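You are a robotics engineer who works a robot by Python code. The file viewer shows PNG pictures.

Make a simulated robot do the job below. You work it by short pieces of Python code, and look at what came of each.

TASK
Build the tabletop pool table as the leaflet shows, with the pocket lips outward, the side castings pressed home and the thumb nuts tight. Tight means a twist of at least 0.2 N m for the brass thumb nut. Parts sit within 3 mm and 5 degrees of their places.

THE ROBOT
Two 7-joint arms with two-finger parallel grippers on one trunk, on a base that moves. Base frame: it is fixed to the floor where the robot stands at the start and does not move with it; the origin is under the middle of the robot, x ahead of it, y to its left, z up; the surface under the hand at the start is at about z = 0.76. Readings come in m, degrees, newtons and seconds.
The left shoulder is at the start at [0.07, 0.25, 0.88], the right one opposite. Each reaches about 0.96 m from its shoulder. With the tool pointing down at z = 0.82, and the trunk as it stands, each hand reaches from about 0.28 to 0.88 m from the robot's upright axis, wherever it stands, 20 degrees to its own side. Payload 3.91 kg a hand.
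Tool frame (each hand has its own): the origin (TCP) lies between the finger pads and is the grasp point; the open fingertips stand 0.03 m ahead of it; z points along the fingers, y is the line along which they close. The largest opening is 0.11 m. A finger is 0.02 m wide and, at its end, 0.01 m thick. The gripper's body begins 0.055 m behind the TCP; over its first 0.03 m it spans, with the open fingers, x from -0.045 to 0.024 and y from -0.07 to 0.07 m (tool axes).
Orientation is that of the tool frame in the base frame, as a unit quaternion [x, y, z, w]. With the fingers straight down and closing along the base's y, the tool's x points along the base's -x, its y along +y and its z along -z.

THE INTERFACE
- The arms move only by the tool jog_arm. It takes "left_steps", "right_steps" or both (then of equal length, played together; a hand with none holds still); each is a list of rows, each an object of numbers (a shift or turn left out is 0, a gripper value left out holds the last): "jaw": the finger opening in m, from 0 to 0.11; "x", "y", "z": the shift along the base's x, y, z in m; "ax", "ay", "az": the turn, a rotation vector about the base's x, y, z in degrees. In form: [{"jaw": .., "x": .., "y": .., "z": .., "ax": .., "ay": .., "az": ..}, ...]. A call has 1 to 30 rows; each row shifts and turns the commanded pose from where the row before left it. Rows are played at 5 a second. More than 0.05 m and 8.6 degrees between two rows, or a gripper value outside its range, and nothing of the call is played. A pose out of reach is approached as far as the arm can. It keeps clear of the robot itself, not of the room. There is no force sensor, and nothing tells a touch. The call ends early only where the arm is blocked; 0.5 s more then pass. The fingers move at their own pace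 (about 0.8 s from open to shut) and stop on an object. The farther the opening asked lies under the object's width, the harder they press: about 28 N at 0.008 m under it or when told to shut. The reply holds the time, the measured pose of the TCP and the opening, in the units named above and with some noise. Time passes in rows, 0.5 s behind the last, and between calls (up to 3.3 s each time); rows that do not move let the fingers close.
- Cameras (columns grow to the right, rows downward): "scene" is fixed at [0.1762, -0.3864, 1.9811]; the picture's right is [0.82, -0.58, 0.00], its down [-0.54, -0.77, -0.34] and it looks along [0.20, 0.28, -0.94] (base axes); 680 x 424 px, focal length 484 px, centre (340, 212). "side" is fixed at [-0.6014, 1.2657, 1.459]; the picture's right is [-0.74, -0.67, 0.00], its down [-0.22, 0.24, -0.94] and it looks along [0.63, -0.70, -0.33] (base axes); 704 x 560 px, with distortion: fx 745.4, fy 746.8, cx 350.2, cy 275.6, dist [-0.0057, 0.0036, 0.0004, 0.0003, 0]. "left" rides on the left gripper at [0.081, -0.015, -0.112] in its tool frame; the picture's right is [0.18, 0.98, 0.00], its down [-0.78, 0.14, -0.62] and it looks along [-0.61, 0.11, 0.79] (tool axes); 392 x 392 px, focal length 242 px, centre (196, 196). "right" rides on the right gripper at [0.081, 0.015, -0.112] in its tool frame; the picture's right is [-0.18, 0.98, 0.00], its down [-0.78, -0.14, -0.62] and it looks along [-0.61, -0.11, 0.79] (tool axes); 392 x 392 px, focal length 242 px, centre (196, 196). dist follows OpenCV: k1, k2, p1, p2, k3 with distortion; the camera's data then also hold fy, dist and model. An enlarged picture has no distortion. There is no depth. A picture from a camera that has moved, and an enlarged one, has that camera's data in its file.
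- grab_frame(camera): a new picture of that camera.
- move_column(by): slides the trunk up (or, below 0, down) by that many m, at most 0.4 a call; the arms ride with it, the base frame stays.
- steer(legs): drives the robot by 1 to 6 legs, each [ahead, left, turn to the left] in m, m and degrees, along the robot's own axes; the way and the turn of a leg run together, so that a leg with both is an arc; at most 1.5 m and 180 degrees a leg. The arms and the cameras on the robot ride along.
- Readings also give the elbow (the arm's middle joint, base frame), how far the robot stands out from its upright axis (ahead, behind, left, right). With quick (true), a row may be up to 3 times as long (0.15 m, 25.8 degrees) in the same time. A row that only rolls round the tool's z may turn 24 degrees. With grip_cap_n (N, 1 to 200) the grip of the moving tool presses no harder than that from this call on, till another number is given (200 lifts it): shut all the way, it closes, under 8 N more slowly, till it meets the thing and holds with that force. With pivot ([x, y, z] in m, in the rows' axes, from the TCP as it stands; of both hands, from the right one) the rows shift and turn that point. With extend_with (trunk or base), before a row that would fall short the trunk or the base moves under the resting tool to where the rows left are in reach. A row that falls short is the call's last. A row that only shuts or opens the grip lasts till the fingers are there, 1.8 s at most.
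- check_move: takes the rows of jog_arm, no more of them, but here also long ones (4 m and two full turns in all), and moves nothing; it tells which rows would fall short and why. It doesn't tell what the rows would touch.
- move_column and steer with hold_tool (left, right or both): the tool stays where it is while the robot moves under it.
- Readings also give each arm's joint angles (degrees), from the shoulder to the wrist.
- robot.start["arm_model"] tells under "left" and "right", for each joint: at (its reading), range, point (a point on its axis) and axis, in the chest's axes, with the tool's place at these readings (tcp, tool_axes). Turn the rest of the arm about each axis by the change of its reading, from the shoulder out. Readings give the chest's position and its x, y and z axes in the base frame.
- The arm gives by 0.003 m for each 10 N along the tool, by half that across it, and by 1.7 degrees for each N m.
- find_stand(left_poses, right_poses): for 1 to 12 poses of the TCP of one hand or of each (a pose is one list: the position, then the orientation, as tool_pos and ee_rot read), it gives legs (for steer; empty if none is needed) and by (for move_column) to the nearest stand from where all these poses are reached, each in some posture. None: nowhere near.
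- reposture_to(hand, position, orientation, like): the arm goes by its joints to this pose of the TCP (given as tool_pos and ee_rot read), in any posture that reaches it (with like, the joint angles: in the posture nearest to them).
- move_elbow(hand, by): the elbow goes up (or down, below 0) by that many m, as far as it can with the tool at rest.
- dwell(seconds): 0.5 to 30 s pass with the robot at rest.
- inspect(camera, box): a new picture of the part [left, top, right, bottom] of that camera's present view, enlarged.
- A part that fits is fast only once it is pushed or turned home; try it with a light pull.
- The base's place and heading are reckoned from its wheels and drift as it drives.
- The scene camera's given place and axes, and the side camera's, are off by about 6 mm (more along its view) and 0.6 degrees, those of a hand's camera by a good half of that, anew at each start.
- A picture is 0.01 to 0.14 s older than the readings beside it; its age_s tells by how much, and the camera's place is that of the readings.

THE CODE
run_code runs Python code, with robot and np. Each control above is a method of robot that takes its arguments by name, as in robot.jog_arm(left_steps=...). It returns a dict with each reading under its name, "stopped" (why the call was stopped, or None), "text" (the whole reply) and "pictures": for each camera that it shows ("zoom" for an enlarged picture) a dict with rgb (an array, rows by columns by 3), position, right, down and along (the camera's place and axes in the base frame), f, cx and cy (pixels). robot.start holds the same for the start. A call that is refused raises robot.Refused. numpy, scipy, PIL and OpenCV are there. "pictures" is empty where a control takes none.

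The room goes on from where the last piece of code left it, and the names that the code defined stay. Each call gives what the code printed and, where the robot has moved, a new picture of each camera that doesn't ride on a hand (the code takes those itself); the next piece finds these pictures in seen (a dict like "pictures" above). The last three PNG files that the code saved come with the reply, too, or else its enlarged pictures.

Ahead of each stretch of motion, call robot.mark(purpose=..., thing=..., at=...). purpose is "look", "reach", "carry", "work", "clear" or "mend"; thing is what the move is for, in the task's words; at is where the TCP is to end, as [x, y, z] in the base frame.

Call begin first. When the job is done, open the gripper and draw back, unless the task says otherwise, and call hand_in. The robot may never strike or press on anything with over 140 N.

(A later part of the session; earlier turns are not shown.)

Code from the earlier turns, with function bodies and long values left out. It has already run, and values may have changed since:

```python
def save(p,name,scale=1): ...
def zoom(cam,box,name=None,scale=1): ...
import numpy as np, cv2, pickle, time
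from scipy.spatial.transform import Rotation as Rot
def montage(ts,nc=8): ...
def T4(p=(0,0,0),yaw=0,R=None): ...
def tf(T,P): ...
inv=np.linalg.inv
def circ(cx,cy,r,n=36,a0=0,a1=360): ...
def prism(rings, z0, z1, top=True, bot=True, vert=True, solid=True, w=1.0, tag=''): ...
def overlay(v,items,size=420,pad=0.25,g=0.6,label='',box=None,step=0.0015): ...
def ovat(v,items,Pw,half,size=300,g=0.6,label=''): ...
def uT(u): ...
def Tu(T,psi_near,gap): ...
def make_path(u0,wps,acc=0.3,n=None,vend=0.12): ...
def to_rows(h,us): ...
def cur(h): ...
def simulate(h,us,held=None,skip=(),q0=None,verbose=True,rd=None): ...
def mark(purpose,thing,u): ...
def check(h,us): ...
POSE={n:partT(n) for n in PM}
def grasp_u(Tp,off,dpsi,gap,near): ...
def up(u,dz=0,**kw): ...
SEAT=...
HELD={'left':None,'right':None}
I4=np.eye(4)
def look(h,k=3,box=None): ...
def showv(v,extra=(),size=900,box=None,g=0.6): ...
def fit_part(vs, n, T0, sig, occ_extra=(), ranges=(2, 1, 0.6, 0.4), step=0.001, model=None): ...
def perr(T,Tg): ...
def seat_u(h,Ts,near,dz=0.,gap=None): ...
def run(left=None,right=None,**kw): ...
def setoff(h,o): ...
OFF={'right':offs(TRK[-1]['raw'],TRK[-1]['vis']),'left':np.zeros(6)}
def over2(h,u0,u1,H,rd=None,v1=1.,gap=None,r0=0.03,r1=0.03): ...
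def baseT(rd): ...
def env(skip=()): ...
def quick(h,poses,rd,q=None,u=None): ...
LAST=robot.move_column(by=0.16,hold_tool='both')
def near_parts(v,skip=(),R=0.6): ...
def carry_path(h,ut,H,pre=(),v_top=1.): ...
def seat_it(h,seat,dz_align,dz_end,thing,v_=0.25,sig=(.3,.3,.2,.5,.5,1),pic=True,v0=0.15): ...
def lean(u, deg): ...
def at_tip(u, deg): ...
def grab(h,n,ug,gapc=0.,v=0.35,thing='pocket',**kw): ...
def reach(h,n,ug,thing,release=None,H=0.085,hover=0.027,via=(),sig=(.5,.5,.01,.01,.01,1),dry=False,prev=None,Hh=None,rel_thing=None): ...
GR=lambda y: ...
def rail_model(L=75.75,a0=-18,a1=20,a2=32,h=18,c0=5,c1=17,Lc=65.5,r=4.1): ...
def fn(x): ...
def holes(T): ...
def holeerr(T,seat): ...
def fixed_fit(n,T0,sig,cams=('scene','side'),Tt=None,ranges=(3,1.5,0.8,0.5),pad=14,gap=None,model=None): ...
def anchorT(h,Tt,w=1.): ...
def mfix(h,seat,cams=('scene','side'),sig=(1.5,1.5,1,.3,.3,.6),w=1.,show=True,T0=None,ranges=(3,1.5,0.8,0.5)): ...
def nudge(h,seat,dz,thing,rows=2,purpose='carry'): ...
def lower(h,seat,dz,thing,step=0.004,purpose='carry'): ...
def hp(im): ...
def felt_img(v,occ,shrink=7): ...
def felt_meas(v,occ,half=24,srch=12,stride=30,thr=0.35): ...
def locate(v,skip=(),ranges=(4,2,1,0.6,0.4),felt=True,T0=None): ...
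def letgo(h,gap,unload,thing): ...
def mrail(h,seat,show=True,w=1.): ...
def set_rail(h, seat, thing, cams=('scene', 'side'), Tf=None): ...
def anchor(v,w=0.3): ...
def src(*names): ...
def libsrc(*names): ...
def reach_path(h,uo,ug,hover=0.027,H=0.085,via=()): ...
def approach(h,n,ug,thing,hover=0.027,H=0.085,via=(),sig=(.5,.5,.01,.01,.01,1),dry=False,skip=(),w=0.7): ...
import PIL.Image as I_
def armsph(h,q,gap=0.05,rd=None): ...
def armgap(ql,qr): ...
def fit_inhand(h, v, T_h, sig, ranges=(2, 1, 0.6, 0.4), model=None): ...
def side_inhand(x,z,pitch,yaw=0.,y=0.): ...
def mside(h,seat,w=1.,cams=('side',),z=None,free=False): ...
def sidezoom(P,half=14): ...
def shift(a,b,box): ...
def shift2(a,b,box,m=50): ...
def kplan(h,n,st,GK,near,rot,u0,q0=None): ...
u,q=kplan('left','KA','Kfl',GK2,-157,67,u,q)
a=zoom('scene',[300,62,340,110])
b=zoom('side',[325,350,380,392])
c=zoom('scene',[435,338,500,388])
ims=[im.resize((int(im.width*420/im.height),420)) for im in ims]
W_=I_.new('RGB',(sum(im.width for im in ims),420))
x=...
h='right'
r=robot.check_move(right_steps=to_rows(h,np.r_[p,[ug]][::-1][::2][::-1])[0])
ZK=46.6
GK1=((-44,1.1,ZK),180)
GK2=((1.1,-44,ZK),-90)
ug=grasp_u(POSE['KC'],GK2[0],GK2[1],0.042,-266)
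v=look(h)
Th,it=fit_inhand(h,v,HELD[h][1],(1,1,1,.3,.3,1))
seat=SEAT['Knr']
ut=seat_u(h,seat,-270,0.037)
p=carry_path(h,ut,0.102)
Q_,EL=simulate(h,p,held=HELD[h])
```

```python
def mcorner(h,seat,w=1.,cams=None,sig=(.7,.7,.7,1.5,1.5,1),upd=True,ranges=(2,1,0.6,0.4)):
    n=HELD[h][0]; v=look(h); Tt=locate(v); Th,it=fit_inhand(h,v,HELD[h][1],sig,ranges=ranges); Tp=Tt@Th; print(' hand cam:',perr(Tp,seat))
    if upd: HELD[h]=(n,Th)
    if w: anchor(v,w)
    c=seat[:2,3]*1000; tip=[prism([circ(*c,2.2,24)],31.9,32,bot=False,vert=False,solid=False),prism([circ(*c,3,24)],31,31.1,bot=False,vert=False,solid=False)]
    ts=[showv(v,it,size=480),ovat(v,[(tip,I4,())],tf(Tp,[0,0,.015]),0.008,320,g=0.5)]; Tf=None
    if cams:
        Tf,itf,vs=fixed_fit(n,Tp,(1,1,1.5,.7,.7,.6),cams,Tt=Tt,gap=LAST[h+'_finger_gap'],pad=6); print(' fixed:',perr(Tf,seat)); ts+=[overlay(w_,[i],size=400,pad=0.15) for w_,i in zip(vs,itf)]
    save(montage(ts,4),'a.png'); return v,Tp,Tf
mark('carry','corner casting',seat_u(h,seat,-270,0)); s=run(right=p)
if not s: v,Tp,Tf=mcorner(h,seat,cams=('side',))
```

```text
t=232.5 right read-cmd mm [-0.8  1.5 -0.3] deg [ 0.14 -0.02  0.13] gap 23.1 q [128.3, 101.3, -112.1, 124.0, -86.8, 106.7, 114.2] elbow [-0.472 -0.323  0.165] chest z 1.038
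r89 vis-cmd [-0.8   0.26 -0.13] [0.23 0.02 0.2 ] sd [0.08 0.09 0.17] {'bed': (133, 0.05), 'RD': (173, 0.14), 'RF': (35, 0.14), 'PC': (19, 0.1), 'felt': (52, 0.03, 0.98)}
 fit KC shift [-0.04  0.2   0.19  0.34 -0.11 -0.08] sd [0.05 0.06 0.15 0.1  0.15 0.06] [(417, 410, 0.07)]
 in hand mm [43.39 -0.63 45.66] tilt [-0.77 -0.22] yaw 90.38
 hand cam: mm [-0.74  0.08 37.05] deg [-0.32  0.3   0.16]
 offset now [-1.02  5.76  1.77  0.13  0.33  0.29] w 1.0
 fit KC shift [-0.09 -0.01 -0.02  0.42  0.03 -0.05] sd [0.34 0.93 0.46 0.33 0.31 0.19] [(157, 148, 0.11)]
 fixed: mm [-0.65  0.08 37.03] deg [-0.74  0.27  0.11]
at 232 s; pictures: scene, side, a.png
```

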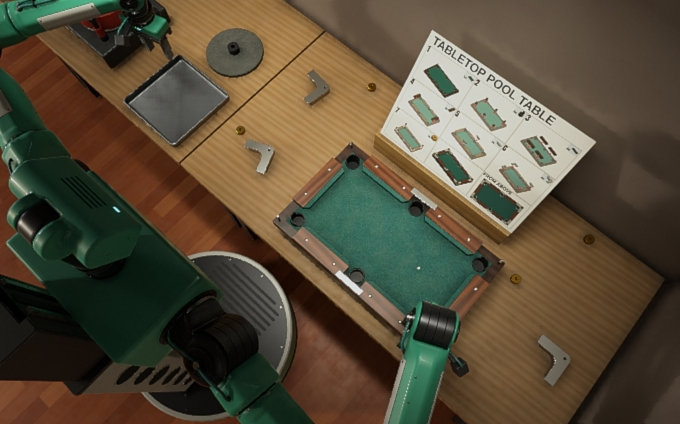

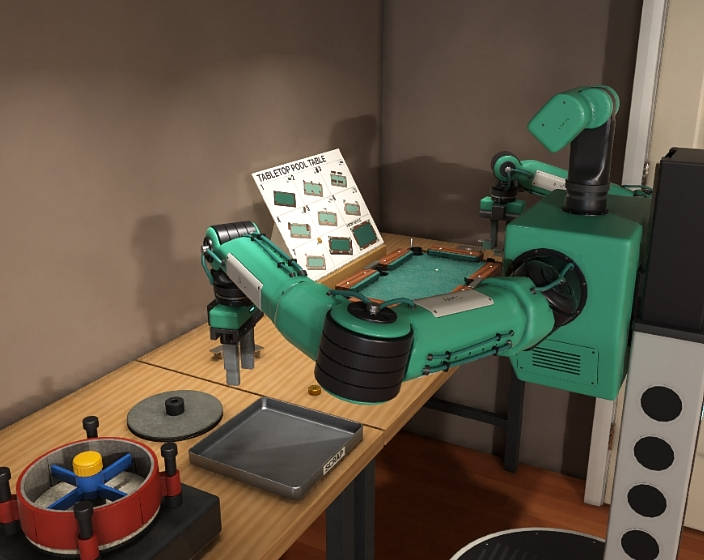

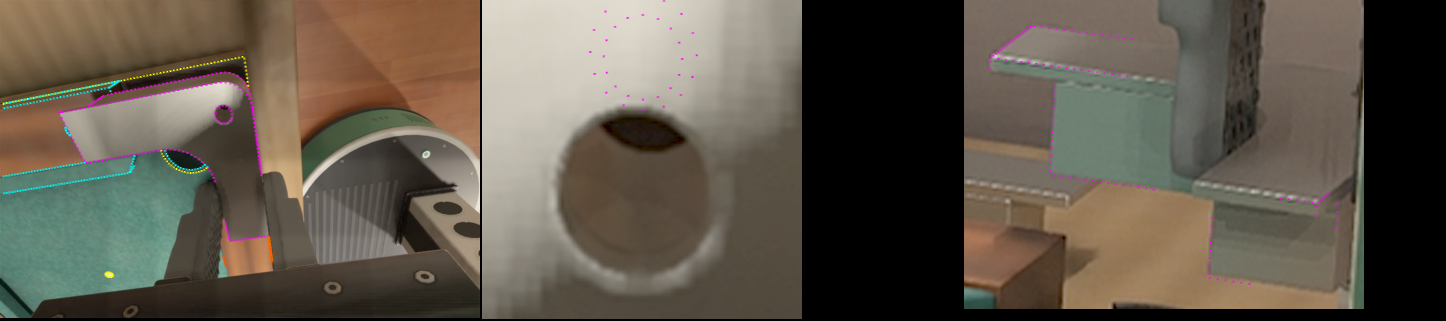

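```python
def set_corner(h,seat,thing='corner casting'):
    for i in range(3):
        nudge(h,seat,0.0338,thing); v,Tp,_=mcorner(h,seat,w=1 if i else 0.7,sig=(.5,.5,.3,.5,.5,.5))
        if np.linalg.norm((Tp[:3,3]-seat[:3,3])[:2])<0.00065: break
    else: print('not aligned'); return None
    u1=seat_u(h,seat,cur(h)[3],0); s=run(**{h:np.array([up(u1,z) for z in (0.032,0.030,0.027)])})
    v,Tp,_=mcorner(h,seat,w=0,upd=False)
    if s or Tp[2,3]>0.029 or np.abs(Tp[:2,2]).max()>0.025: print('NOT ENTERED'); return None
    s=run(**{h:np.array([up(u1,z) for z in (0.023,0.0195,0.016,0.011,0.006,0.002,-0.0005,-0.002)])})
    return mcorner(h,seat,w=0,upd=False)
r=set_corner(h,seat)
```

```text
t=233.1 right read-cmd mm [-0.2 -0.1 -1.5] deg [-0.02 -0.07 -0.12] gap 23.1 q [128.0, 101.5, -112.4, 123.8, -87.0, 105.8, 113.8] elbow [-0.474 -0.322  0.163] chest z 1.038
r90 vis-cmd [ 0.56 -0.55 -0.7 ] [0.19 0.06 0.02] sd [0.07 0.08 0.16] {'bed': (146, 0.05), 'RD': (193, 0.09), 'PC': (20, 0.12), 'felt': (47, 0.04, 0.98)}
 fit KC shift [0.08 0.06 0.17 0.06 0.05 0.05] sd [0.04 0.06 0.13 0.1  0.13 0.06] [(418, 413, 0.06)]
 in hand mm [43.44 -0.56 45.5 ] tilt [-0.83 -0.17] yaw 90.33
 hand cam: mm [ 0.6  -0.56 33.22] deg [-0.01 -0.03  0.24]
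 offset now [-0.46  5.21  1.07  0.19  0.35  0.48] w 0.7
t=234.0 right read-cmd mm [-0.9 -0.1  0. ] deg [-0.46  0.04 -0.03] gap 23.1 q [128.0, 101.5, -112.2, 123.9, -86.8, 105.9, 114.4] elbow [-0.474 -0.322  0.163] chest z 1.038
r91 vis-cmd [-0.53  0.27  0.41] [-0.28  0.02  0.03] sd [0.07 0.09 0.17] {'bed': (123, 0.04), 'RD': (193, 0.11), 'PC': (19, 0.13), 'felt': (47, 0.04, 0.98)}
 fit KC shift [-0.1  -0.01 -0.04 -0.01 -0.15  0.04] sd [0.05 0.06 0.14 0.1  0.14 0.06] [(417, 410, 0.06)]
 in hand mm [43.44 -0.65 45.54] tilt [-0.82 -0.31] yaw 90.30
 hand cam: mm [-0.67  0.29 34.15] deg [ 0.04  0.18 -0.24]
 offset now [-1.16  5.64  1.69  0.19  0.37  0.14] w 1
t=234.4 right read-cmd mm [ 1.1 -0.2  0.6] deg [-0.42  0.06  0.11] gap 23.1 q [127.9, 101.5, -112.2, 123.8, -86.9, 105.9, 114.3] elbow [-0.474 -0.322  0.163] chest z 1.038
r92 vis-cmd [ 0.14 -0.48  0.06] [-0.24  0.04  0.18] sd [0.07 0.08 0.16] {'bed': (149, 0.06), 'RD': (195, 0.09), 'RF': (10, 0.21), 'PC': (20, 0.11), 'felt': (49, 0.03, 0.98)}
 fit KC shift [0.16 0.08 0.19 0.06 0.04 0.04] sd [0.05 0.06 0.13 0.1  0.14 0.06] [(422, 415, 0.06)]
 in hand mm [43.51 -0.5  45.35] tilt [-0.88 -0.27] yaw 90.26
 hand cam: mm [-0.35 -0.52 34.02] deg [-0.02  0.14 -0.2 ]
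 offset now [-1.02  5.16  1.76  0.24  0.56 -0.1 ] w 1
t=235.5 right read-cmd mm [ 0.5 -0.3 -0.3] deg [-0.06  0.14 -0.11] gap 23.1 q [127.2, 101.8, -112.7, 123.8, -87.4, 104.7, 113.6] elbow [-0.473 -0.323  0.164] chest z 1.038
r93 vis-cmd [ 0.48 -0.72 -0.43] [0.15 0.29 0.08] sd [0.07 0.08 0.16] {'bed': (151, 0.06), 'RD': (196, 0.09), 'PC': (26, 0.18), 'felt': (41, 0.04, 0.98)}
 fit KC shift [-0.02 -0.03 -0.   -0.   -0.   -0.06] sd [0.05 0.06 0.14 0.1  0.14 0.07] [(418, 415, 0.07)]
 in hand mm [43.48 -0.52 45.35] tilt [-0.87 -0.27] yaw 90.31
 hand cam: mm [ 0.56 -0.46 26.35] deg [0.29 0.08 0.09]
t=237.2 right read-cmd mm [1.7 0.3 3.1] deg [ 0.03  0.2  -0.36] gap 23.1 q [124.5, 102.7, -114.5, 124.3, -89.9, 100.8, 113.1] elbow [-0.482 -0.321  0.163] chest z 1.038
r94 vis-cmd [ 0.59 -0.16  2.88] [0.06 0.3  0.09] sd [0.06 0.05 0.1 ] {'bed': (142, 0.09), 'RD': (179, 0.08), 'RF': (32, 0.09), 'PC': (56, 0.23), 'felt': (10, 0.1, 0.97)}
 fit KC shift [ 0.04  0.5   1.61  2.01  0.12 -0.16] sd [0.05 0.07 0.15 0.1  0.15 0.07] [(411, 406, 0.06)]
 in hand mm [43.98 -0.47 43.73] tilt [-2.89 -0.17] yaw 90.41
 hand cam: mm [ 0.53 -0.42  2.26] deg [-1.72 -0.02 -0.1 ]
at 237 s; pictures: scene, side, a.png
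```

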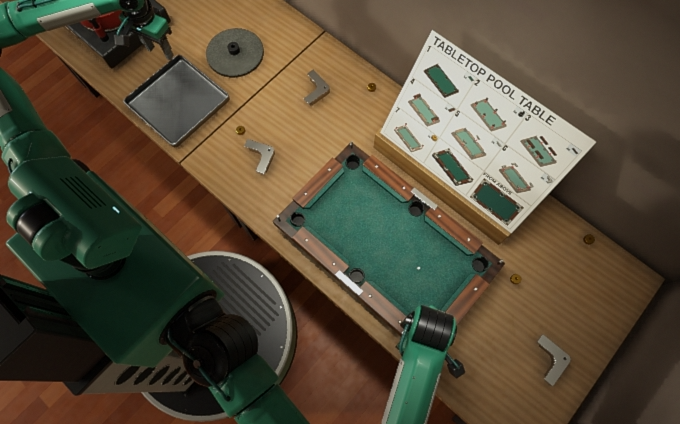

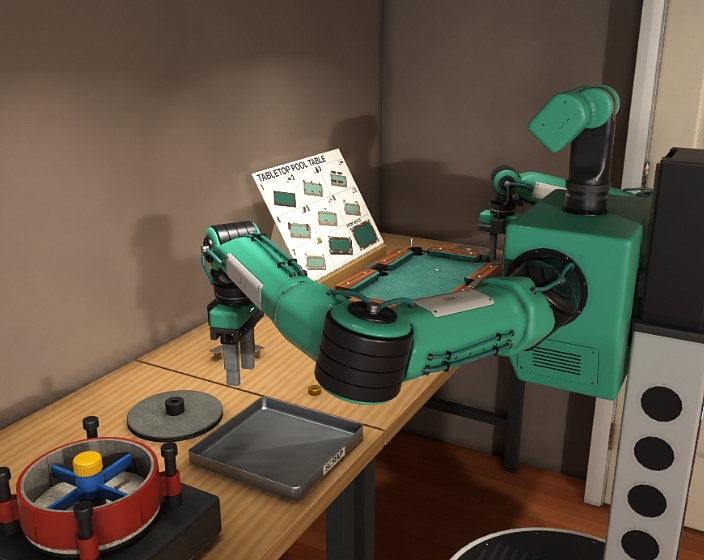

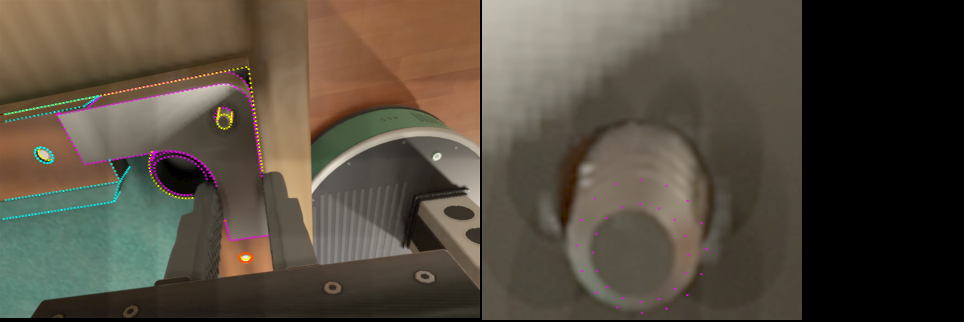

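```python
HELD[h]=None; POSE['KC']=SEAT['Knr'].copy()
letgo(h,0.036,0.003,'corner casting')
def mplaced(h,n,seat,sig=(1,1,1.5,1.5,1.5,1.5),cams=None,ranges=(3,1.5,.8,.5)):
    v=look(h); Tt=locate(v,skip=(n,)); T,it=fit_part([v],n,POSE[n],sig,ranges=ranges); print(n,'hand cam',perr(T,seat)); save(showv(v,it,size=600),'a.png'); return v,T
v,T=mplaced(h,'KC',seat)
```

```text
t=237.9 right read-cmd mm [-0.1  0.8 -0.5] deg [ 0.03  0.21 -0.19] gap 36.1 q [124.4, 102.6, -114.4, 124.4, -89.8, 100.8, 113.2] elbow [-0.481 -0.32   0.164] chest z 1.038
r95 vis-cmd [ 0.9   0.8  -0.07] [-0.05  0.3   0.01] sd [0.06 0.05 0.09] {'bed': (184, 0.12), 'RD': (179, 0.09), 'RF': (100, 0.11), 'PC': (82, 0.19), 'felt': (9, 0.29, 0.97)}
 fit KC shift [-0.36 -0.05  0.42  0.19 -0.21 -0.49] sd [0.05 0.06 0.14 0.11 0.13 0.05] [(509, 494, 0.05)]
KC hand cam mm [0.36 0.05 0.42] deg [-0.19  0.21 -0.49]
at 238 s; pictures: scene, side, a.png
```

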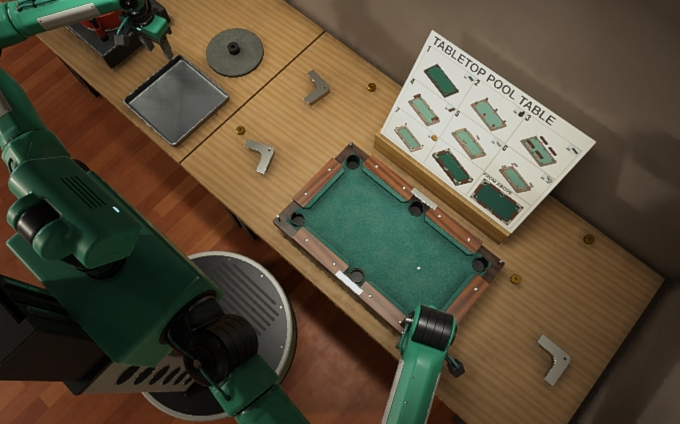

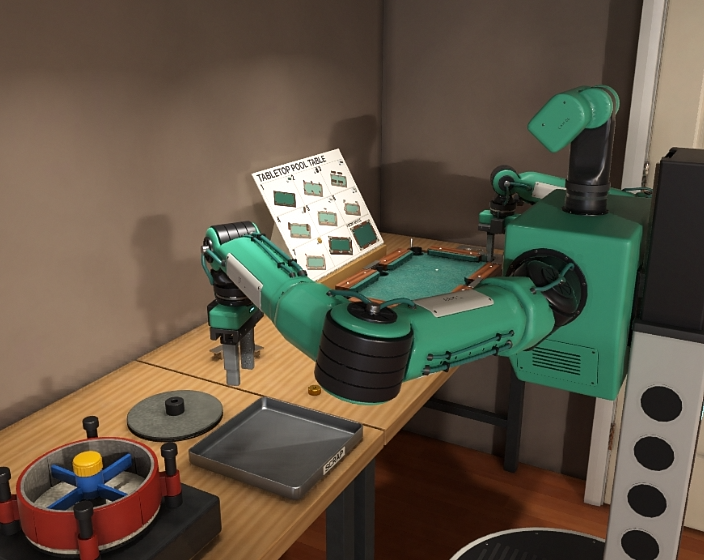

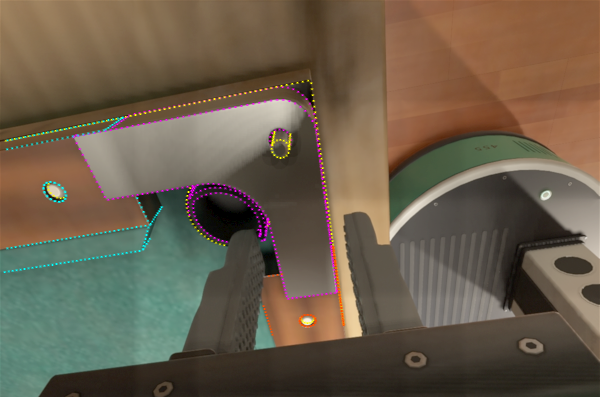

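```python
POSE['KC']=T4([-.1367,-.237,0],179.5)
ZK=47.0; GK1=((-44,1.1,ZK),180); GK2=((1.1,-44,ZK),-90)
ug=grasp_u(POSE['KD'],GK2[0],GK2[1],0.042,-180)
p=reach_path(h,cur(h),ug,hover=0.02,H=0.088); Q_,EL=simulate(h,np.r_[p,[ug]],skip=['KD','KC']); print(len(p),EL.min(0))
r=robot.check_move(right_steps=to_rows(h,np.r_[p,[ug]])[0]); print(r['text'][:300])
if 'every row' in r['text']: v=approach(h,'KD',ug,'corner casting',hover=0.02,H=0.088)
```

```text
right 19 rows; ikerr 0.0000 q_end [ 100.   70. -118.   43.  -74.   80.  -30.] margin [43. 45. 29. 20. 74.  9. 59.] elbow [-0.28  -0.298  0.226]
   close: ['finger-PC_1 5@0.0', 'finger-RF_0 6@0.0']
18 [-0.4791 -0.3273  0.1638]
every row is in reach
t=242.7 right read-cmd mm [0.  1.  0.4] deg [0.15 0.47 0.05] gap 41.2 q [104.6, 71.2, -120.1, 44.6, -74.6, 82.3, -29.1] elbow [-0.283 -0.298  0.235] chest z 1.036
r96 vis-cmd [0.77 1.27 0.19] [0.23 0.6  0.2 ] sd [0.11 0.13 0.17] {'KD': (264, 0.12)}
 offset now [-0.25  6.43  1.94  0.04  0.43  0.12] w 0.7
 fit KD shift [-0.01 -0.03  0.    0.   -0.   -0.06] sd [0.04 0.03 0.01 0.01 0.01 0.05] [(517, 517, 0.12)]
at 243 s; pictures: scene, side, a.png
```

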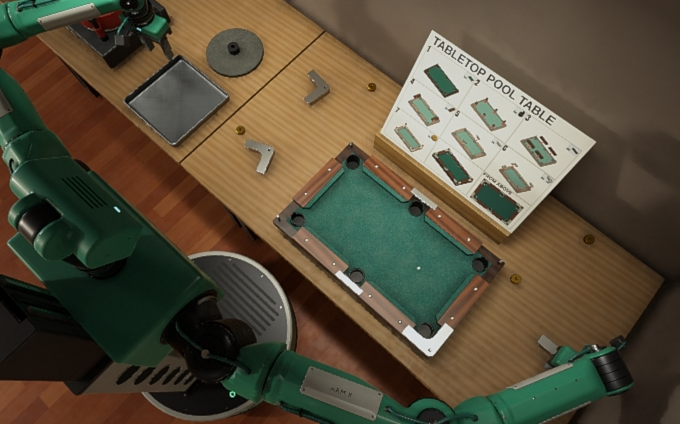

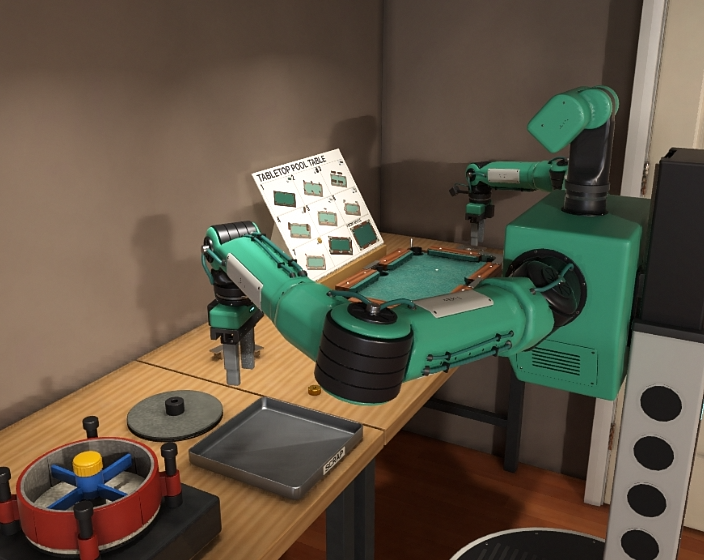

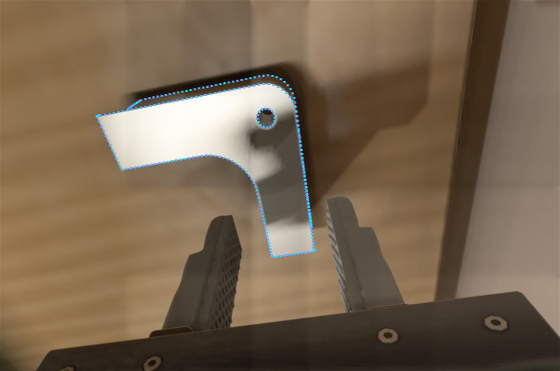

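```python
ug=grasp_u(POSE['KD'],GK2[0],GK2[1],0.042,-180)
s=grab(h,'KD',ug,gapc=0.,thing='corner casting')
v=look(h); Tt=locate(v); Th,it=fit_inhand(h,v,HELD[h][1],(1,1,1,.3,.3,1)); HELD[h]=('KD',Th)
seat=SEAT['Kfr']; ut=seat_u(h,seat,-180,0.037); print(ut)
p=carry_path(h,ut,0.102); Q_,EL=simulate(h,p,held=HELD[h]); r=robot.check_move(right_steps=to_rows(h,p)[0]); print(r['text'][:300])
if 'every row' in r['text'] and abs(LAST['right_finger_gap']-0.0232)<0.001 and abs(Th[2,3]-0.0465)<0.0015:
    mark('carry','corner casting',seat_u(h,seat,-180,0)); s=run(right=p)
    if not s: v,Tp,Tf=mcorner(h,seat,cams=('side',))
```

```text
t=244.0 right read-cmd mm [-0.8 -0.7 -0.5] deg [ 0.21 -0.17 -0.45] gap 23.2 q [102.0, 71.3, -119.9, 44.8, -74.0, 79.3, -29.0] elbow [-0.285 -0.301  0.227] chest z 1.036
r97 vis-cmd [ 0.15  0.05 -0.13] [ 0.15 -0.12 -0.42] sd [2. 2. 2.] {}
 fit KD shift [ 0.25 -0.69  0.58  0.02 -0.08  0.15] sd [0.05 0.06 0.13 0.09 0.13 0.06] [(440, 423, 0.06)]
 in hand mm [43.31 -0.85 46.42] tilt [-0.03 -0.08] yaw 89.85
[   0.0937   -0.2378    0.0834 -180.1546    0.0835    0.0261    0.    ]
right 14 rows; ikerr 0.0000 q_end [ 117.   67. -118.   81.  -80.   89.   11.] margin [ 50.  75.  27.  42.  82.  21. 143.] elbow [-0.273 -0.291  0.276]
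   close: ['held-table 4@0.0', 'held-stud1-1 5@13.5']
every row is in reach
t=247.2 right read-cmd mm [-0.4  0.7 -0.8] deg [ 0.28 -0.35 -0.35] gap 23.2 q [117.4, 68.0, -117.9, 82.2, -80.1, 88.8, 11.6] elbow [-0.274 -0.292  0.278] chest z 1.037
r98 vis-cmd [0.7  0.8  0.13] [ 0.32 -0.38 -0.18] sd [0.08 0.07 0.11] {'bed': (123, 0.13), 'RD': (11, 0.12), 'RE': (192, 0.19), 'NC': (44, 0.32), 'PF': (36, 0.23), 'felt': (116, 0.03, 0.98)}
 fit KD shift [ 0.06  0.09  0.24  0.13  0.   -0.13] sd [0.05 0.06 0.14 0.1  0.15 0.07] [(438, 425, 0.08)]
 in hand mm [43.4  -0.8  46.18] tilt [-0.16 -0.08] yaw 89.98
 hand cam: mm [ 0.93  0.68 37.5 ] deg [-0.38 -0.31  0.19]
 offset now [ 0.22  6.85  2.02 -0.28  0.29  0.38] w 1.0
 fit KD shift [ 0.13 -0.46 -1.11 -0.18  0.48  0.37] sd [0.89 0.41 0.28 0.12 0.11 0.21] [(445, 441, 0.12)]
 fixed: mm [ 0.47  0.54 36.39] deg [ 0.1  -0.12  0.57]
at 247 s; pictures: scene, side, a.png
```

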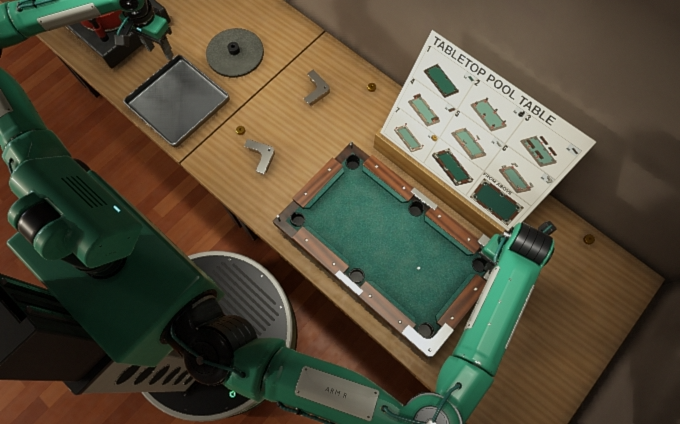

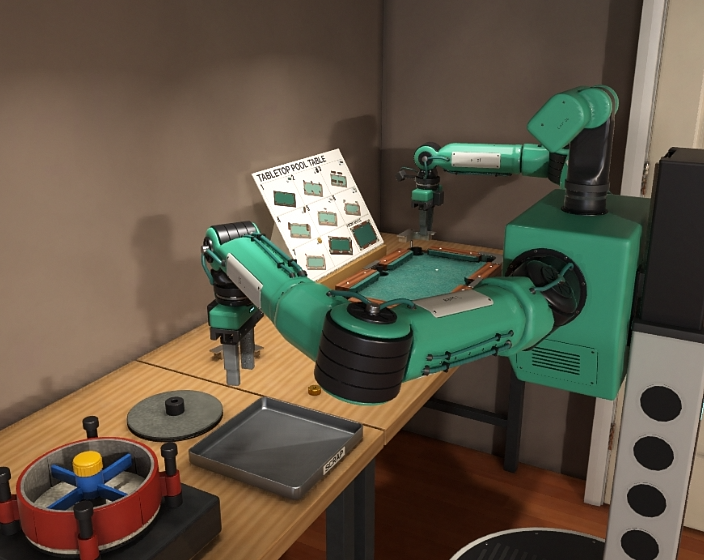

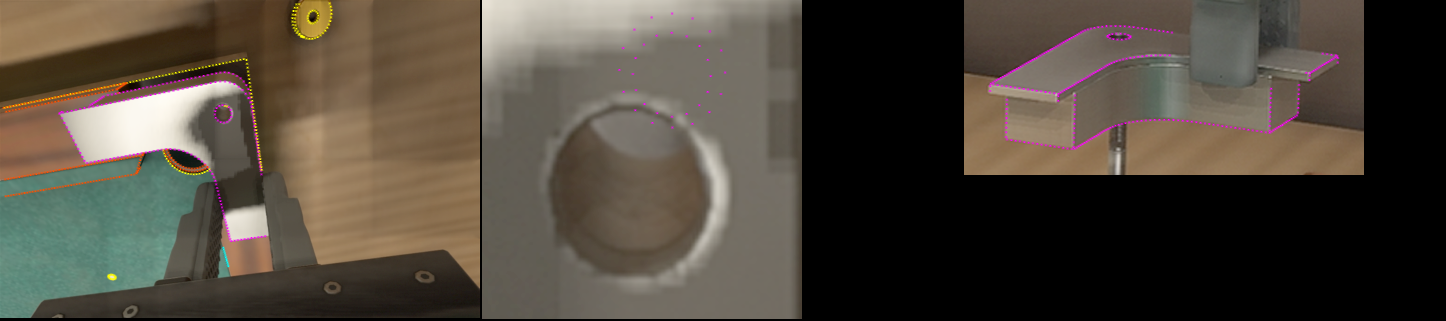

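```python
def set_corner(h,seat,thing='corner casting',tol=0.00085):
    for i in range(3):
        nudge(h,seat,0.0342,thing); v,Tp,_=mcorner(h,seat,w=0.5,sig=(.5,.5,.1,.5,.5,.5))
        if np.linalg.norm((Tp[:3,3]-seat[:3,3])[:2])<tol: break
    else: print('not aligned'); return None
    u1=seat_u(h,seat,cur(h)[3],0); s=run(**{h:np.array([up(u1,z) for z in (0.0325,0.0305,0.027)])})
    v,Tp,_=mcorner(h,seat,w=0.4,upd=False)
    if s or Tp[2,3]>0.029 or np.abs(Tp[:2,2]).max()>0.025: print('NOT ENTERED'); return None
    u1=seat_u(h,seat,cur(h)[3],0)
    s=run(**{h:np.array([up(u1,z) for z in (0.023,0.0195,0.016,0.011,0.006,0.002,-0.0005)])})
    return mcorner(h,seat,w=0,upd=False)
o=OFF[h].copy(); o[0]-=0.00025; o[1]-=0.0001; setoff(h,o)
r=set_corner(h,seat)
```

```text
t=248.0 right read-cmd mm [-0.4 -0.5  0.2] deg [-0.55 -0.05  0.06] gap 23.2 q [117.1, 68.0, -117.9, 81.9, -79.8, 88.9, 11.8] elbow [-0.278 -0.292  0.277] chest z 1.037
r99 vis-cmd [-0.04  0.34  0.44] [-0.29 -0.03  0.12] sd [0.08 0.07 0.11] {'bed': (125, 0.15), 'RD': (10, 0.12), 'RE': (190, 0.21), 'NC': (38, 0.34), 'PF': (36, 0.22), 'felt': (116, 0.03, 0.97)}
 fit KD shift [ 0.01 -0.    0.01  0.    0.01 -0.01] sd [0.04 0.05 0.08 0.09 0.12 0.07] [(440, 429, 0.08)]
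 in hand mm [43.4  -0.78 46.17] tilt [-0.16 -0.07] yaw 89.98
 hand cam: mm [-0.14  0.09 34.55] deg [-0.02  0.12 -0.3 ]
 offset now [-0.07  7.09  2.46 -0.31  0.41  0.09] w 0.5
t=249.0 right read-cmd mm [-0.5 -0.9 -0.1] deg [-0.55  0.07  0.05] gap 23.2 q [116.3, 68.0, -118.0, 81.7, -79.9, 88.1, 11.6] elbow [-0.277 -0.291  0.274] chest z 1.037
r100 vis-cmd [ 1.27 -0.53 -0.07] [-0.29  0.02  0.19] sd [0.07 0.07 0.1 ] {'bed': (91, 0.05), 'RD': (17, 0.14), 'RE': (203, 0.14), 'NC': (47, 0.3), 'PF': (45, 0.2), 'felt': (99, 0.03, 0.98)}
 fit KD shift [-0.25  0.04 -0.04  0.07 -0.62  0.21] sd [0.06 0.07 0.17 0.12 0.18 0.07] [(417, 408, 0.07)]
 in hand mm [43.45 -1.03 46.21] tilt [-0.23 -0.69] yaw 89.78
 hand cam: mm [ 1.16 -0.49 26.74] deg [-0.6   0.12 -0.08]
 offset now [ 1.22  6.39  2.17 -0.27  0.55 -0.06] w 0.4
t=250.6 right read-cmd mm [-1.2 -0.8  9.2] deg [-0.33 -0.1  -0.4 ] gap 23.3 q [114.2, 68.4, -118.0, 82.4, -80.9, 85.6, 11.8] elbow [-0.274 -0.289  0.27 ] chest z 1.038
r101 vis-cmd [-0.51 -0.13  8.64] [-0.13 -0.37 -0.36] sd [0.07 0.06 0.09] {'bed': (92, 0.11), 'RD': (32, 0.14), 'RE': (184, 0.19), 'NC': (52, 0.19), 'PF': (51, 0.27), 'felt': (64, 0.04, 0.98)}
 fit KD shift [-0.39  0.65  0.22  2.1   2.42 -0.93] sd [0.11 0.13 0.36 0.28 0.36 0.11] [(391, 204, 0.13)]
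 in hand mm [44.05 -1.18 45.95] tilt [-2.27  2.32] yaw 90.86
 hand cam: mm [ 0.43 -0.14  8.63] deg [ 2.04 -2.46 -1.05]
at 251 s; pictures: scene, side, a.png
```

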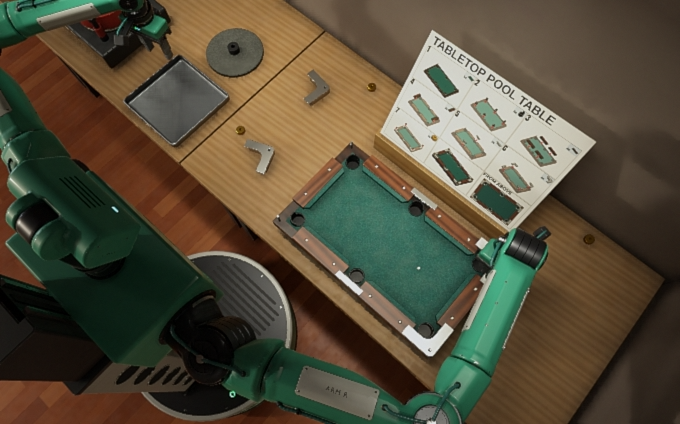

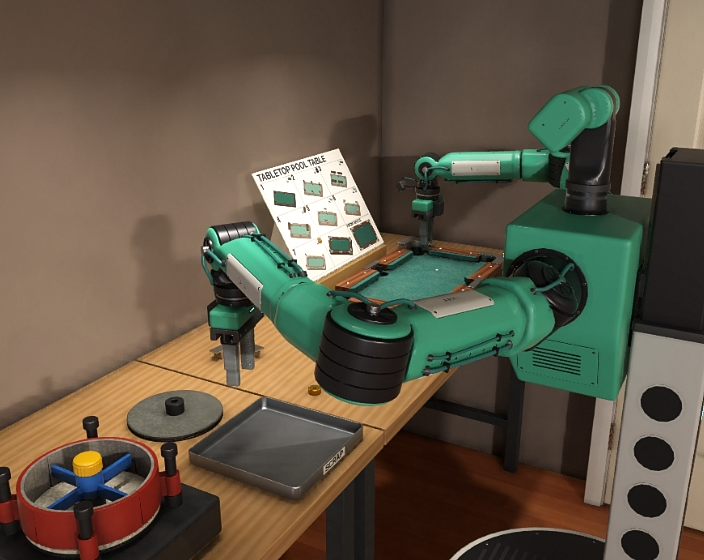

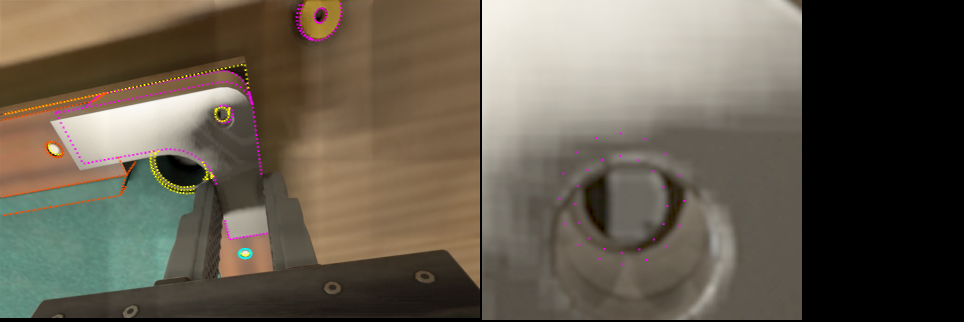

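```python
a=zoom('side',[392,228,442,268]); save(a,'b.png')
v=look(h); Tt=locate(v)
best=None
for dz,ty in ((5,5),(6,8),(4,3)):
    T0=Tt@HELD[h][1]; piv=tf(T0,[0.0011,-0.044,0.019]); Rm=T4(piv)@T4(R=Rot.from_euler('y',-ty,degrees=True).as_matrix())@T4(-piv); T0=Rm@T0
    T,it=fit_part([v],'KD',T0,(2,2,3,4,4,2),ranges=(4,2,1,.6,.4)); print(perr(T,seat))
Tf,itf,vs=fixed_fit('KD',T,(1,1,2,2,2,1),('side',),Tt=Tt,gap=LAST[h+'_finger_gap'],pad=6); print(perr(Tf,seat))
save(montage([overlay(v,it,size=600,pad=0.2),overlay(vs[0],[itf[0]],size=600,pad=0.2)],2),'a.png')
```

```text
r102 vis-cmd [-0.5  -0.09  8.65] [-0.12 -0.38 -0.36] sd [0.07 0.06 0.09] {'bed': (91, 0.09), 'RD': (32, 0.15), 'RE': (183, 0.18), 'NC': (53, 0.21), 'PF': (51, 0.23), 'felt': (64, 0.04, 0.98)}
 fit KD shift [-0.23  0.75  2.56  2.16  1.71 -0.3 ] sd [0.06 0.08 0.17 0.1  0.18 0.07] [(420, 415, 0.04)]
mm [ 1.77 -0.24 14.95] deg [ 1.35 -7.53 -0.35]
 fit KD shift [-0.24 -0.17  0.26 -0.83  1.68 -0.33] sd [0.06 0.09 0.17 0.1  0.18 0.07] [(420, 415, 0.04)]
mm [ 1.78 -0.25 14.97] deg [ 1.34 -7.54 -0.35]
 fit KD shift [-0.23  1.29  4.12  4.16  1.74 -0.29] sd [0.06 0.07 0.17 0.1  0.18 0.07] [(420, 415, 0.04)]
mm [ 1.76 -0.24 14.94] deg [ 1.37 -7.53 -0.36]
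 fit KD shift [ 0.12 -0.32 -1.   -0.03  0.72  0.35] sd [0.91 0.4  0.32 0.13 0.12 0.22] [(344, 340, 0.09)]
mm [ 1.58 -0.33 13.91] deg [ 2.06 -7.51  0.04]
at 251 s; pictures: b.png, a.png
```

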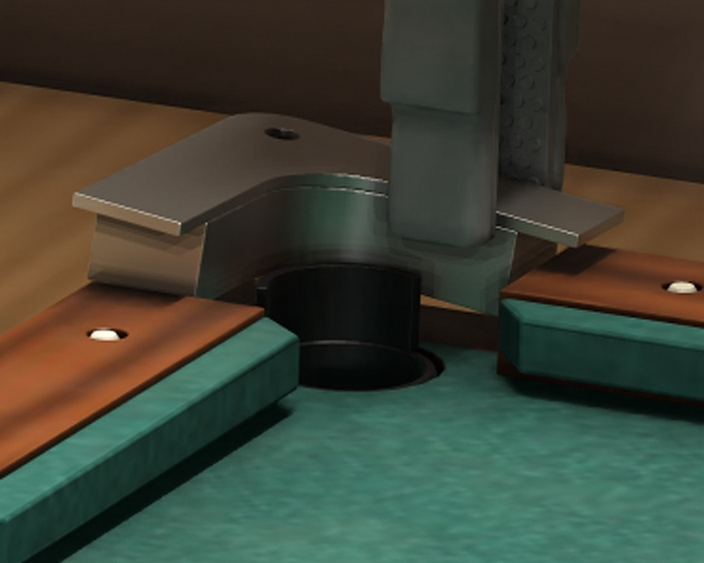

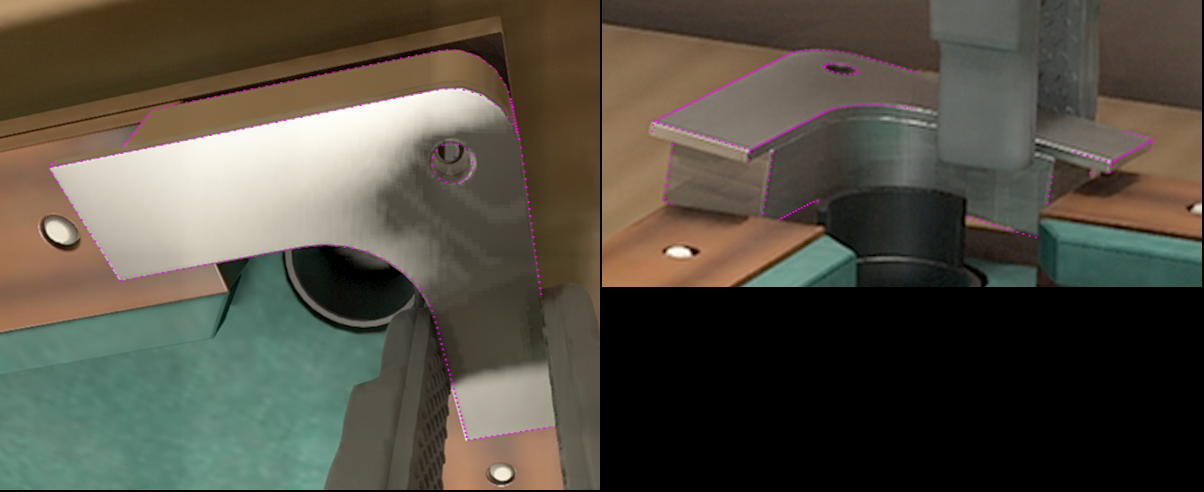

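```python
POSE['KD']=T.copy(); Hs=HELD[h]; HELD[h]=('KD',inv(Tt)@T)
for n_,st in (('RE','Rfr'),('RD','Rr'),('RC','Rfl'),('RA','Rl'),('RB','Rnl'),('RF','Rnr')):
    Tr,itr,vs=fixed_fit(n_,POSE[n_],(1,1,.2,.1,.1,.5),('scene','side'),Tt=Tt,gap=LAST[h+'_finger_gap'],pad=4); print(n_,perr(Tr,SEAT[st]))
Tr,itr=fit_part([v],'RE',POSE['RE'],(1,1,.2,.1,.1,.5)); print('RE hand',perr(Tr,SEAT['Rfr']))
libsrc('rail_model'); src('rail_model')
a=zoom('side',[394,240,418,256]); save(a,'b.png')
```

```text
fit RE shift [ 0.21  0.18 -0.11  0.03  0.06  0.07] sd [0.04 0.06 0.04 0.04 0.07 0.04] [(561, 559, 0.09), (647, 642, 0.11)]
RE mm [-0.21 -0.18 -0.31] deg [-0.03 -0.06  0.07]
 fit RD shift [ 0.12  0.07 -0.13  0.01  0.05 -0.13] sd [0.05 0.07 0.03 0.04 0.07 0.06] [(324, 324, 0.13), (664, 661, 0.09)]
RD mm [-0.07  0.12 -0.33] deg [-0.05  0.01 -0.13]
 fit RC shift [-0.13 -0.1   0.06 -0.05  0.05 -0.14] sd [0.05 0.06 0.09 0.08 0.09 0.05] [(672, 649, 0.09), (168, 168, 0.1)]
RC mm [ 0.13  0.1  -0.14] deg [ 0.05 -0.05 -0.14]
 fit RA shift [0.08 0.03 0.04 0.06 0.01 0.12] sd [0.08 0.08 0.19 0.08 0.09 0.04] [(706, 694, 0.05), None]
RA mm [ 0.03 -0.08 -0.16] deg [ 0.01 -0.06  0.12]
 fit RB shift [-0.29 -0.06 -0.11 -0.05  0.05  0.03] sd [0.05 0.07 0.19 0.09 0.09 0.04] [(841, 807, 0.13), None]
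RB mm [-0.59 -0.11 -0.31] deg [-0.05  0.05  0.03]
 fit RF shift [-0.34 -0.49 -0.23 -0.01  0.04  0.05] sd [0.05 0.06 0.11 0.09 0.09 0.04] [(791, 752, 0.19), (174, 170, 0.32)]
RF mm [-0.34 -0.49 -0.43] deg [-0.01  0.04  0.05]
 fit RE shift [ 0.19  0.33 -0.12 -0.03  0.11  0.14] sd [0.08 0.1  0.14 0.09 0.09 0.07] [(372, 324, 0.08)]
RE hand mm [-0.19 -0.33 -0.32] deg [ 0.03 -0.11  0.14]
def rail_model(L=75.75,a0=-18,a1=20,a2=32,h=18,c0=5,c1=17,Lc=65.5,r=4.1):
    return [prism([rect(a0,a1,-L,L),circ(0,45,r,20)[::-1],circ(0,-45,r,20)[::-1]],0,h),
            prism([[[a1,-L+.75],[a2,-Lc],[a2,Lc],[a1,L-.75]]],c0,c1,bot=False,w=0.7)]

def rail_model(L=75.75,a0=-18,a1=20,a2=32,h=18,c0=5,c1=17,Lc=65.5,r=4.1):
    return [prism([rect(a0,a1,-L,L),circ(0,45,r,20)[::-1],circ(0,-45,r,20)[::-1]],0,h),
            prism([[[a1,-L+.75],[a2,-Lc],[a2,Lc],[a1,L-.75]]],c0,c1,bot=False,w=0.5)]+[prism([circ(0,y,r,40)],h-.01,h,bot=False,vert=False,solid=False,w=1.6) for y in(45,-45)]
at 251 s; pictures: b.png
```

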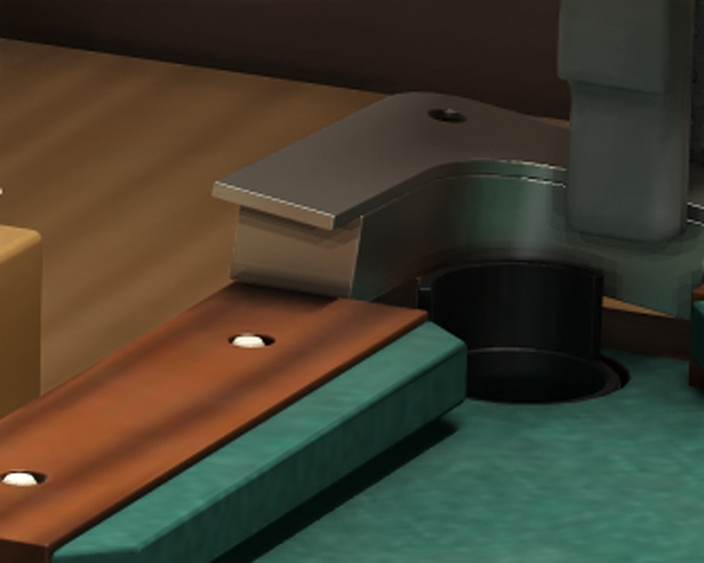

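```python
Tc=T.copy(); Tc[:3,3]=0.5*(T[:3,3]+Tf[:3,3]); HELD[h]=('KD',inv(Tt)@Tc)
uact=Tu(Tt,cur(h)[3],0); u0=cur(h); u1=seat_u(h,seat,u0[3],0.0205); print(u0,uact,u1)
us=np.array([u0+(uact-u0)*0.6,up(uact,0.0005)]+[uact+(u1-uact)*t for t in (0.3,0.65,0.9,1)])
simulate(h,us,skip=['KD'])
mark('mend','corner casting',seat_u(h,seat,u0[3],0)); s=run(right=us)
v,Tp,Tf=mcorner(h,seat,w=0.8,cams=('side',),sig=(1,1,1,3,3,1),ranges=(4,2,1,.6,.4))
```

```text
[   0.0937   -0.2378    0.0458 -180.0159    0.0739    0.1571    0.    ] [   0.0932   -0.2379    0.0544 -180.1376   -0.3021   -0.2078    0.    ] [   0.0972   -0.2369    0.0661 -179.7563   -1.6923    7.3112    0.    ]
right 6 rows; ikerr 0.0000 q_end [ 114.   63. -119.   76.  -78.   93.   10.] margin [ 56.  79.  28.  62.  83.  22. 160.] elbow [-0.246 -0.275  0.28 ]
   close: ['finger-PF_1 3@0.0', 'finger-RD_0 7@0.0']
t=252.0 right read-cmd mm [ 0.8 -0.8  0.6] deg [-0.09  0.11  0.02] gap 23.2 q [114.0, 63.7, -118.3, 77.1, -78.7, 93.4, 10.2] elbow [-0.249 -0.28   0.277] chest z 1.038
r103 vis-cmd [0.74 0.49 0.14] [-0.04  0.05  0.07] sd [0.05 0.07 0.1 ] {'bed': (93, 0.13), 'RD': (16, 0.28), 'RE': (178, 0.13), 'NC': (22, 0.17), 'PF': (36, 0.2), 'felt': (102, 0.03, 0.98)}
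 fit KD shift [ 0.23 -0.12  0.22 -0.47 -0.89 -0.1 ] sd [0.06 0.1  0.18 0.1  0.18 0.1 ] [(413, 405, 0.06)]
 in hand mm [45.14 -0.72 39.98] tilt [-6.83  0.77] yaw 90.35
 hand cam: mm [ 0.56  0.27 20.81] deg [-0.84  0.54 -0.14]
 offset now [ 1.2   7.2   2.35 -0.22  0.5   0.1 ] w 0.8
 fit KD shift [-0.   -0.19 -1.08  0.07  0.51  0.31] sd [0.88 0.41 0.29 0.11 0.11 0.22] [(447, 445, 0.1)]
 fixed: mm [ 0.36  0.25 19.73] deg [-0.33  0.47  0.16]
at 252 s; pictures: scene, side, a.png
```

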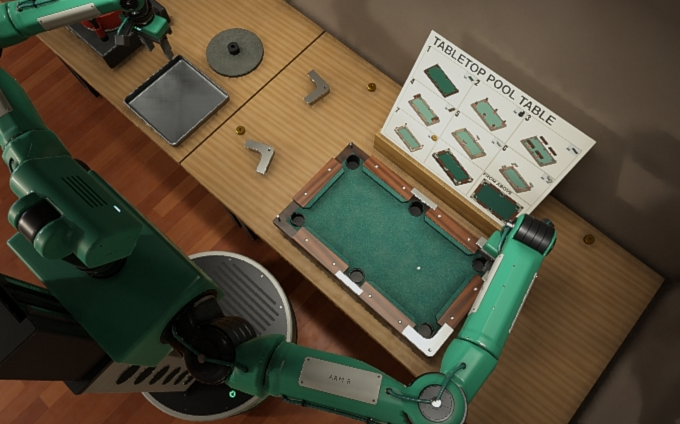

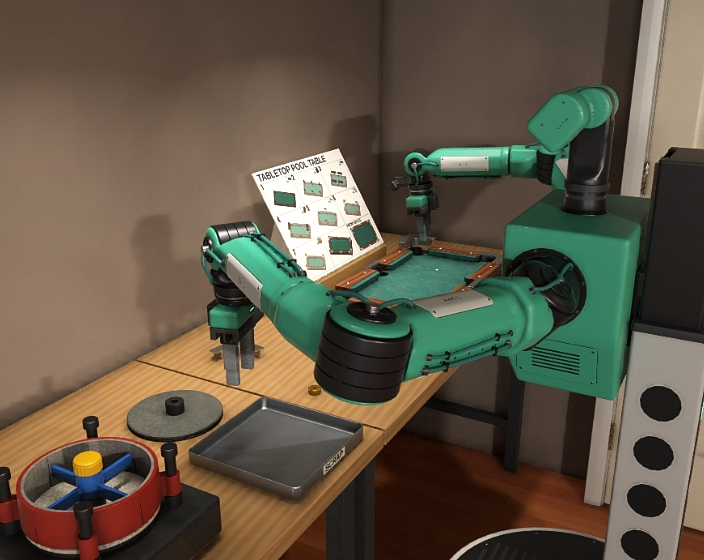

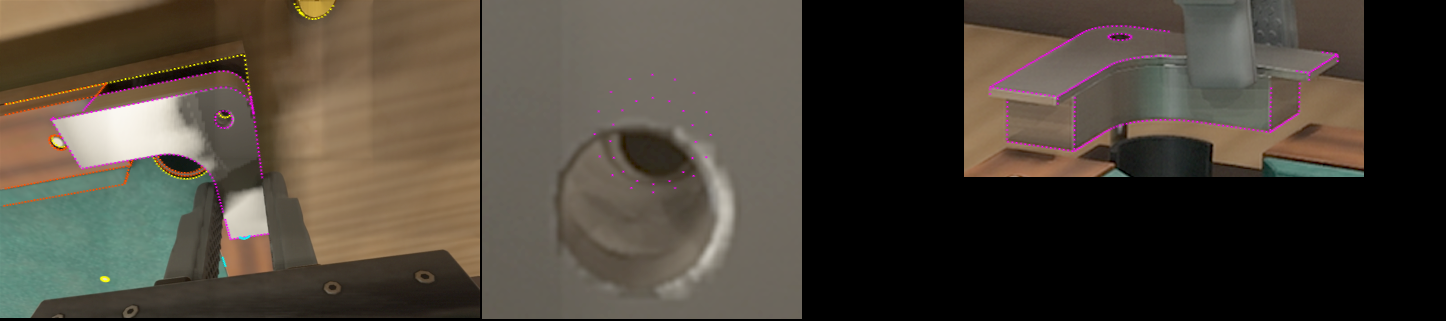

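```python
def stage(h,seat,zs,w=0.5,cams=None,purpose='carry',thing='corner casting'):
    u1=seat_u(h,seat,cur(h)[3],0); mark(purpose,thing,u1); s=run(**{h:np.array([up(u1,z) for z in zs])})
    v,Tp,Tf=mcorner(h,seat,w=0,upd=False,cams=cams,sig=(1,1,1,3,3,1),ranges=(3,1.5,.8,.4))
    ok=(not s) and Tp[2,3]-zs[-1]<0.0016 and np.abs(Tp[:2,2]).max()<0.026
    if ok and w: anchor(v,w)
    return ok,v,Tp
ok,v,Tp=stage(h,seat,(0.0195,0.0175,0.0158),cams=('side',),purpose='mend')
if ok: ok,v,Tp=stage(h,seat,(0.0148,0.013,0.011),cams=('side',),purpose='mend')
print(ok)
```

```text
t=253.3 right read-cmd mm [-1.2  0.1  1.2] deg [-0.26 -0.16 -0.28] gap 23.2 q [113.6, 64.5, -118.0, 77.6, -78.7, 92.3, 10.1] elbow [-0.253 -0.278  0.276] chest z 1.038
r104 vis-cmd [-0.11  0.05  0.71] [-0.08 -0.23 -0.25] sd [0.05 0.06 0.1 ] {'bed': (86, 0.12), 'RD': (24, 0.09), 'RE': (184, 0.13), 'NC': (22, 0.26), 'PF': (47, 0.18), 'felt': (92, 0.03, 0.98)}
 fit KD shift [-0.    0.04  0.04  0.02 -0.07  0.04] sd [0.06 0.09 0.17 0.1  0.18 0.09] [(411, 405, 0.05)]
 in hand mm [45.18 -0.73 39.93] tilt [-6.85  0.7 ] yaw 90.32
 hand cam: mm [ 0.13 -0.18 16.73] deg [-0.32 -0.28 -0.03]
 fit KD shift [ 0.02 -0.31 -1.2  -0.18  0.5   0.45] sd [0.89 0.41 0.29 0.12 0.11 0.22] [(417, 415, 0.1)]
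 fixed: mm [-0.17 -0.21 15.53] deg [ 0.18 -0.09  0.42]
 offset now [ 0.95  7.15  3.04 -0.48  0.23  0.04] w 0.5
t=254.4 right read-cmd mm [-1.1 -0.9 -0.5] deg [-0.24  0.21 -0.08] gap 23.2 q [112.9, 64.5, -118.0, 77.3, -78.4, 91.9, 9.7] elbow [-0.25  -0.283  0.275] chest z 1.038
r105 vis-cmd [-0.05 -0.59 -0.15] [-0.05  0.12 -0.02] sd [0.05 0.06 0.09] {'bed': (80, 0.07), 'RD': (30, 0.12), 'RE': (180, 0.12), 'NC': (21, 0.31), 'PF': (57, 0.22), 'felt': (88, 0.03, 0.98)}
 fit KD shift [-0.01  0.01  0.02  0.01 -0.   -0.01] sd [0.06 0.1  0.18 0.1  0.18 0.09] [(409, 404, 0.06)]
 in hand mm [45.15 -0.74 39.96] tilt [-6.84  0.77] yaw 90.36
 hand cam: mm [-0.02 -0.53 10.89] deg [ 0.12 -0.04 -0.06]
 fit KD shift [ 0.08 -0.42 -1.31 -0.24  0.52  0.35] sd [0.9  0.44 0.3  0.15 0.15 0.26] [(298, 298, 0.16)]
 fixed: mm [-0.45 -0.6   9.58] deg [0.63 0.21 0.29]
 offset now [ 0.95  6.53  2.53 -0.24  0.34  0.02] w 0.5
True
at 254 s; pictures: scene, side, a.png
```

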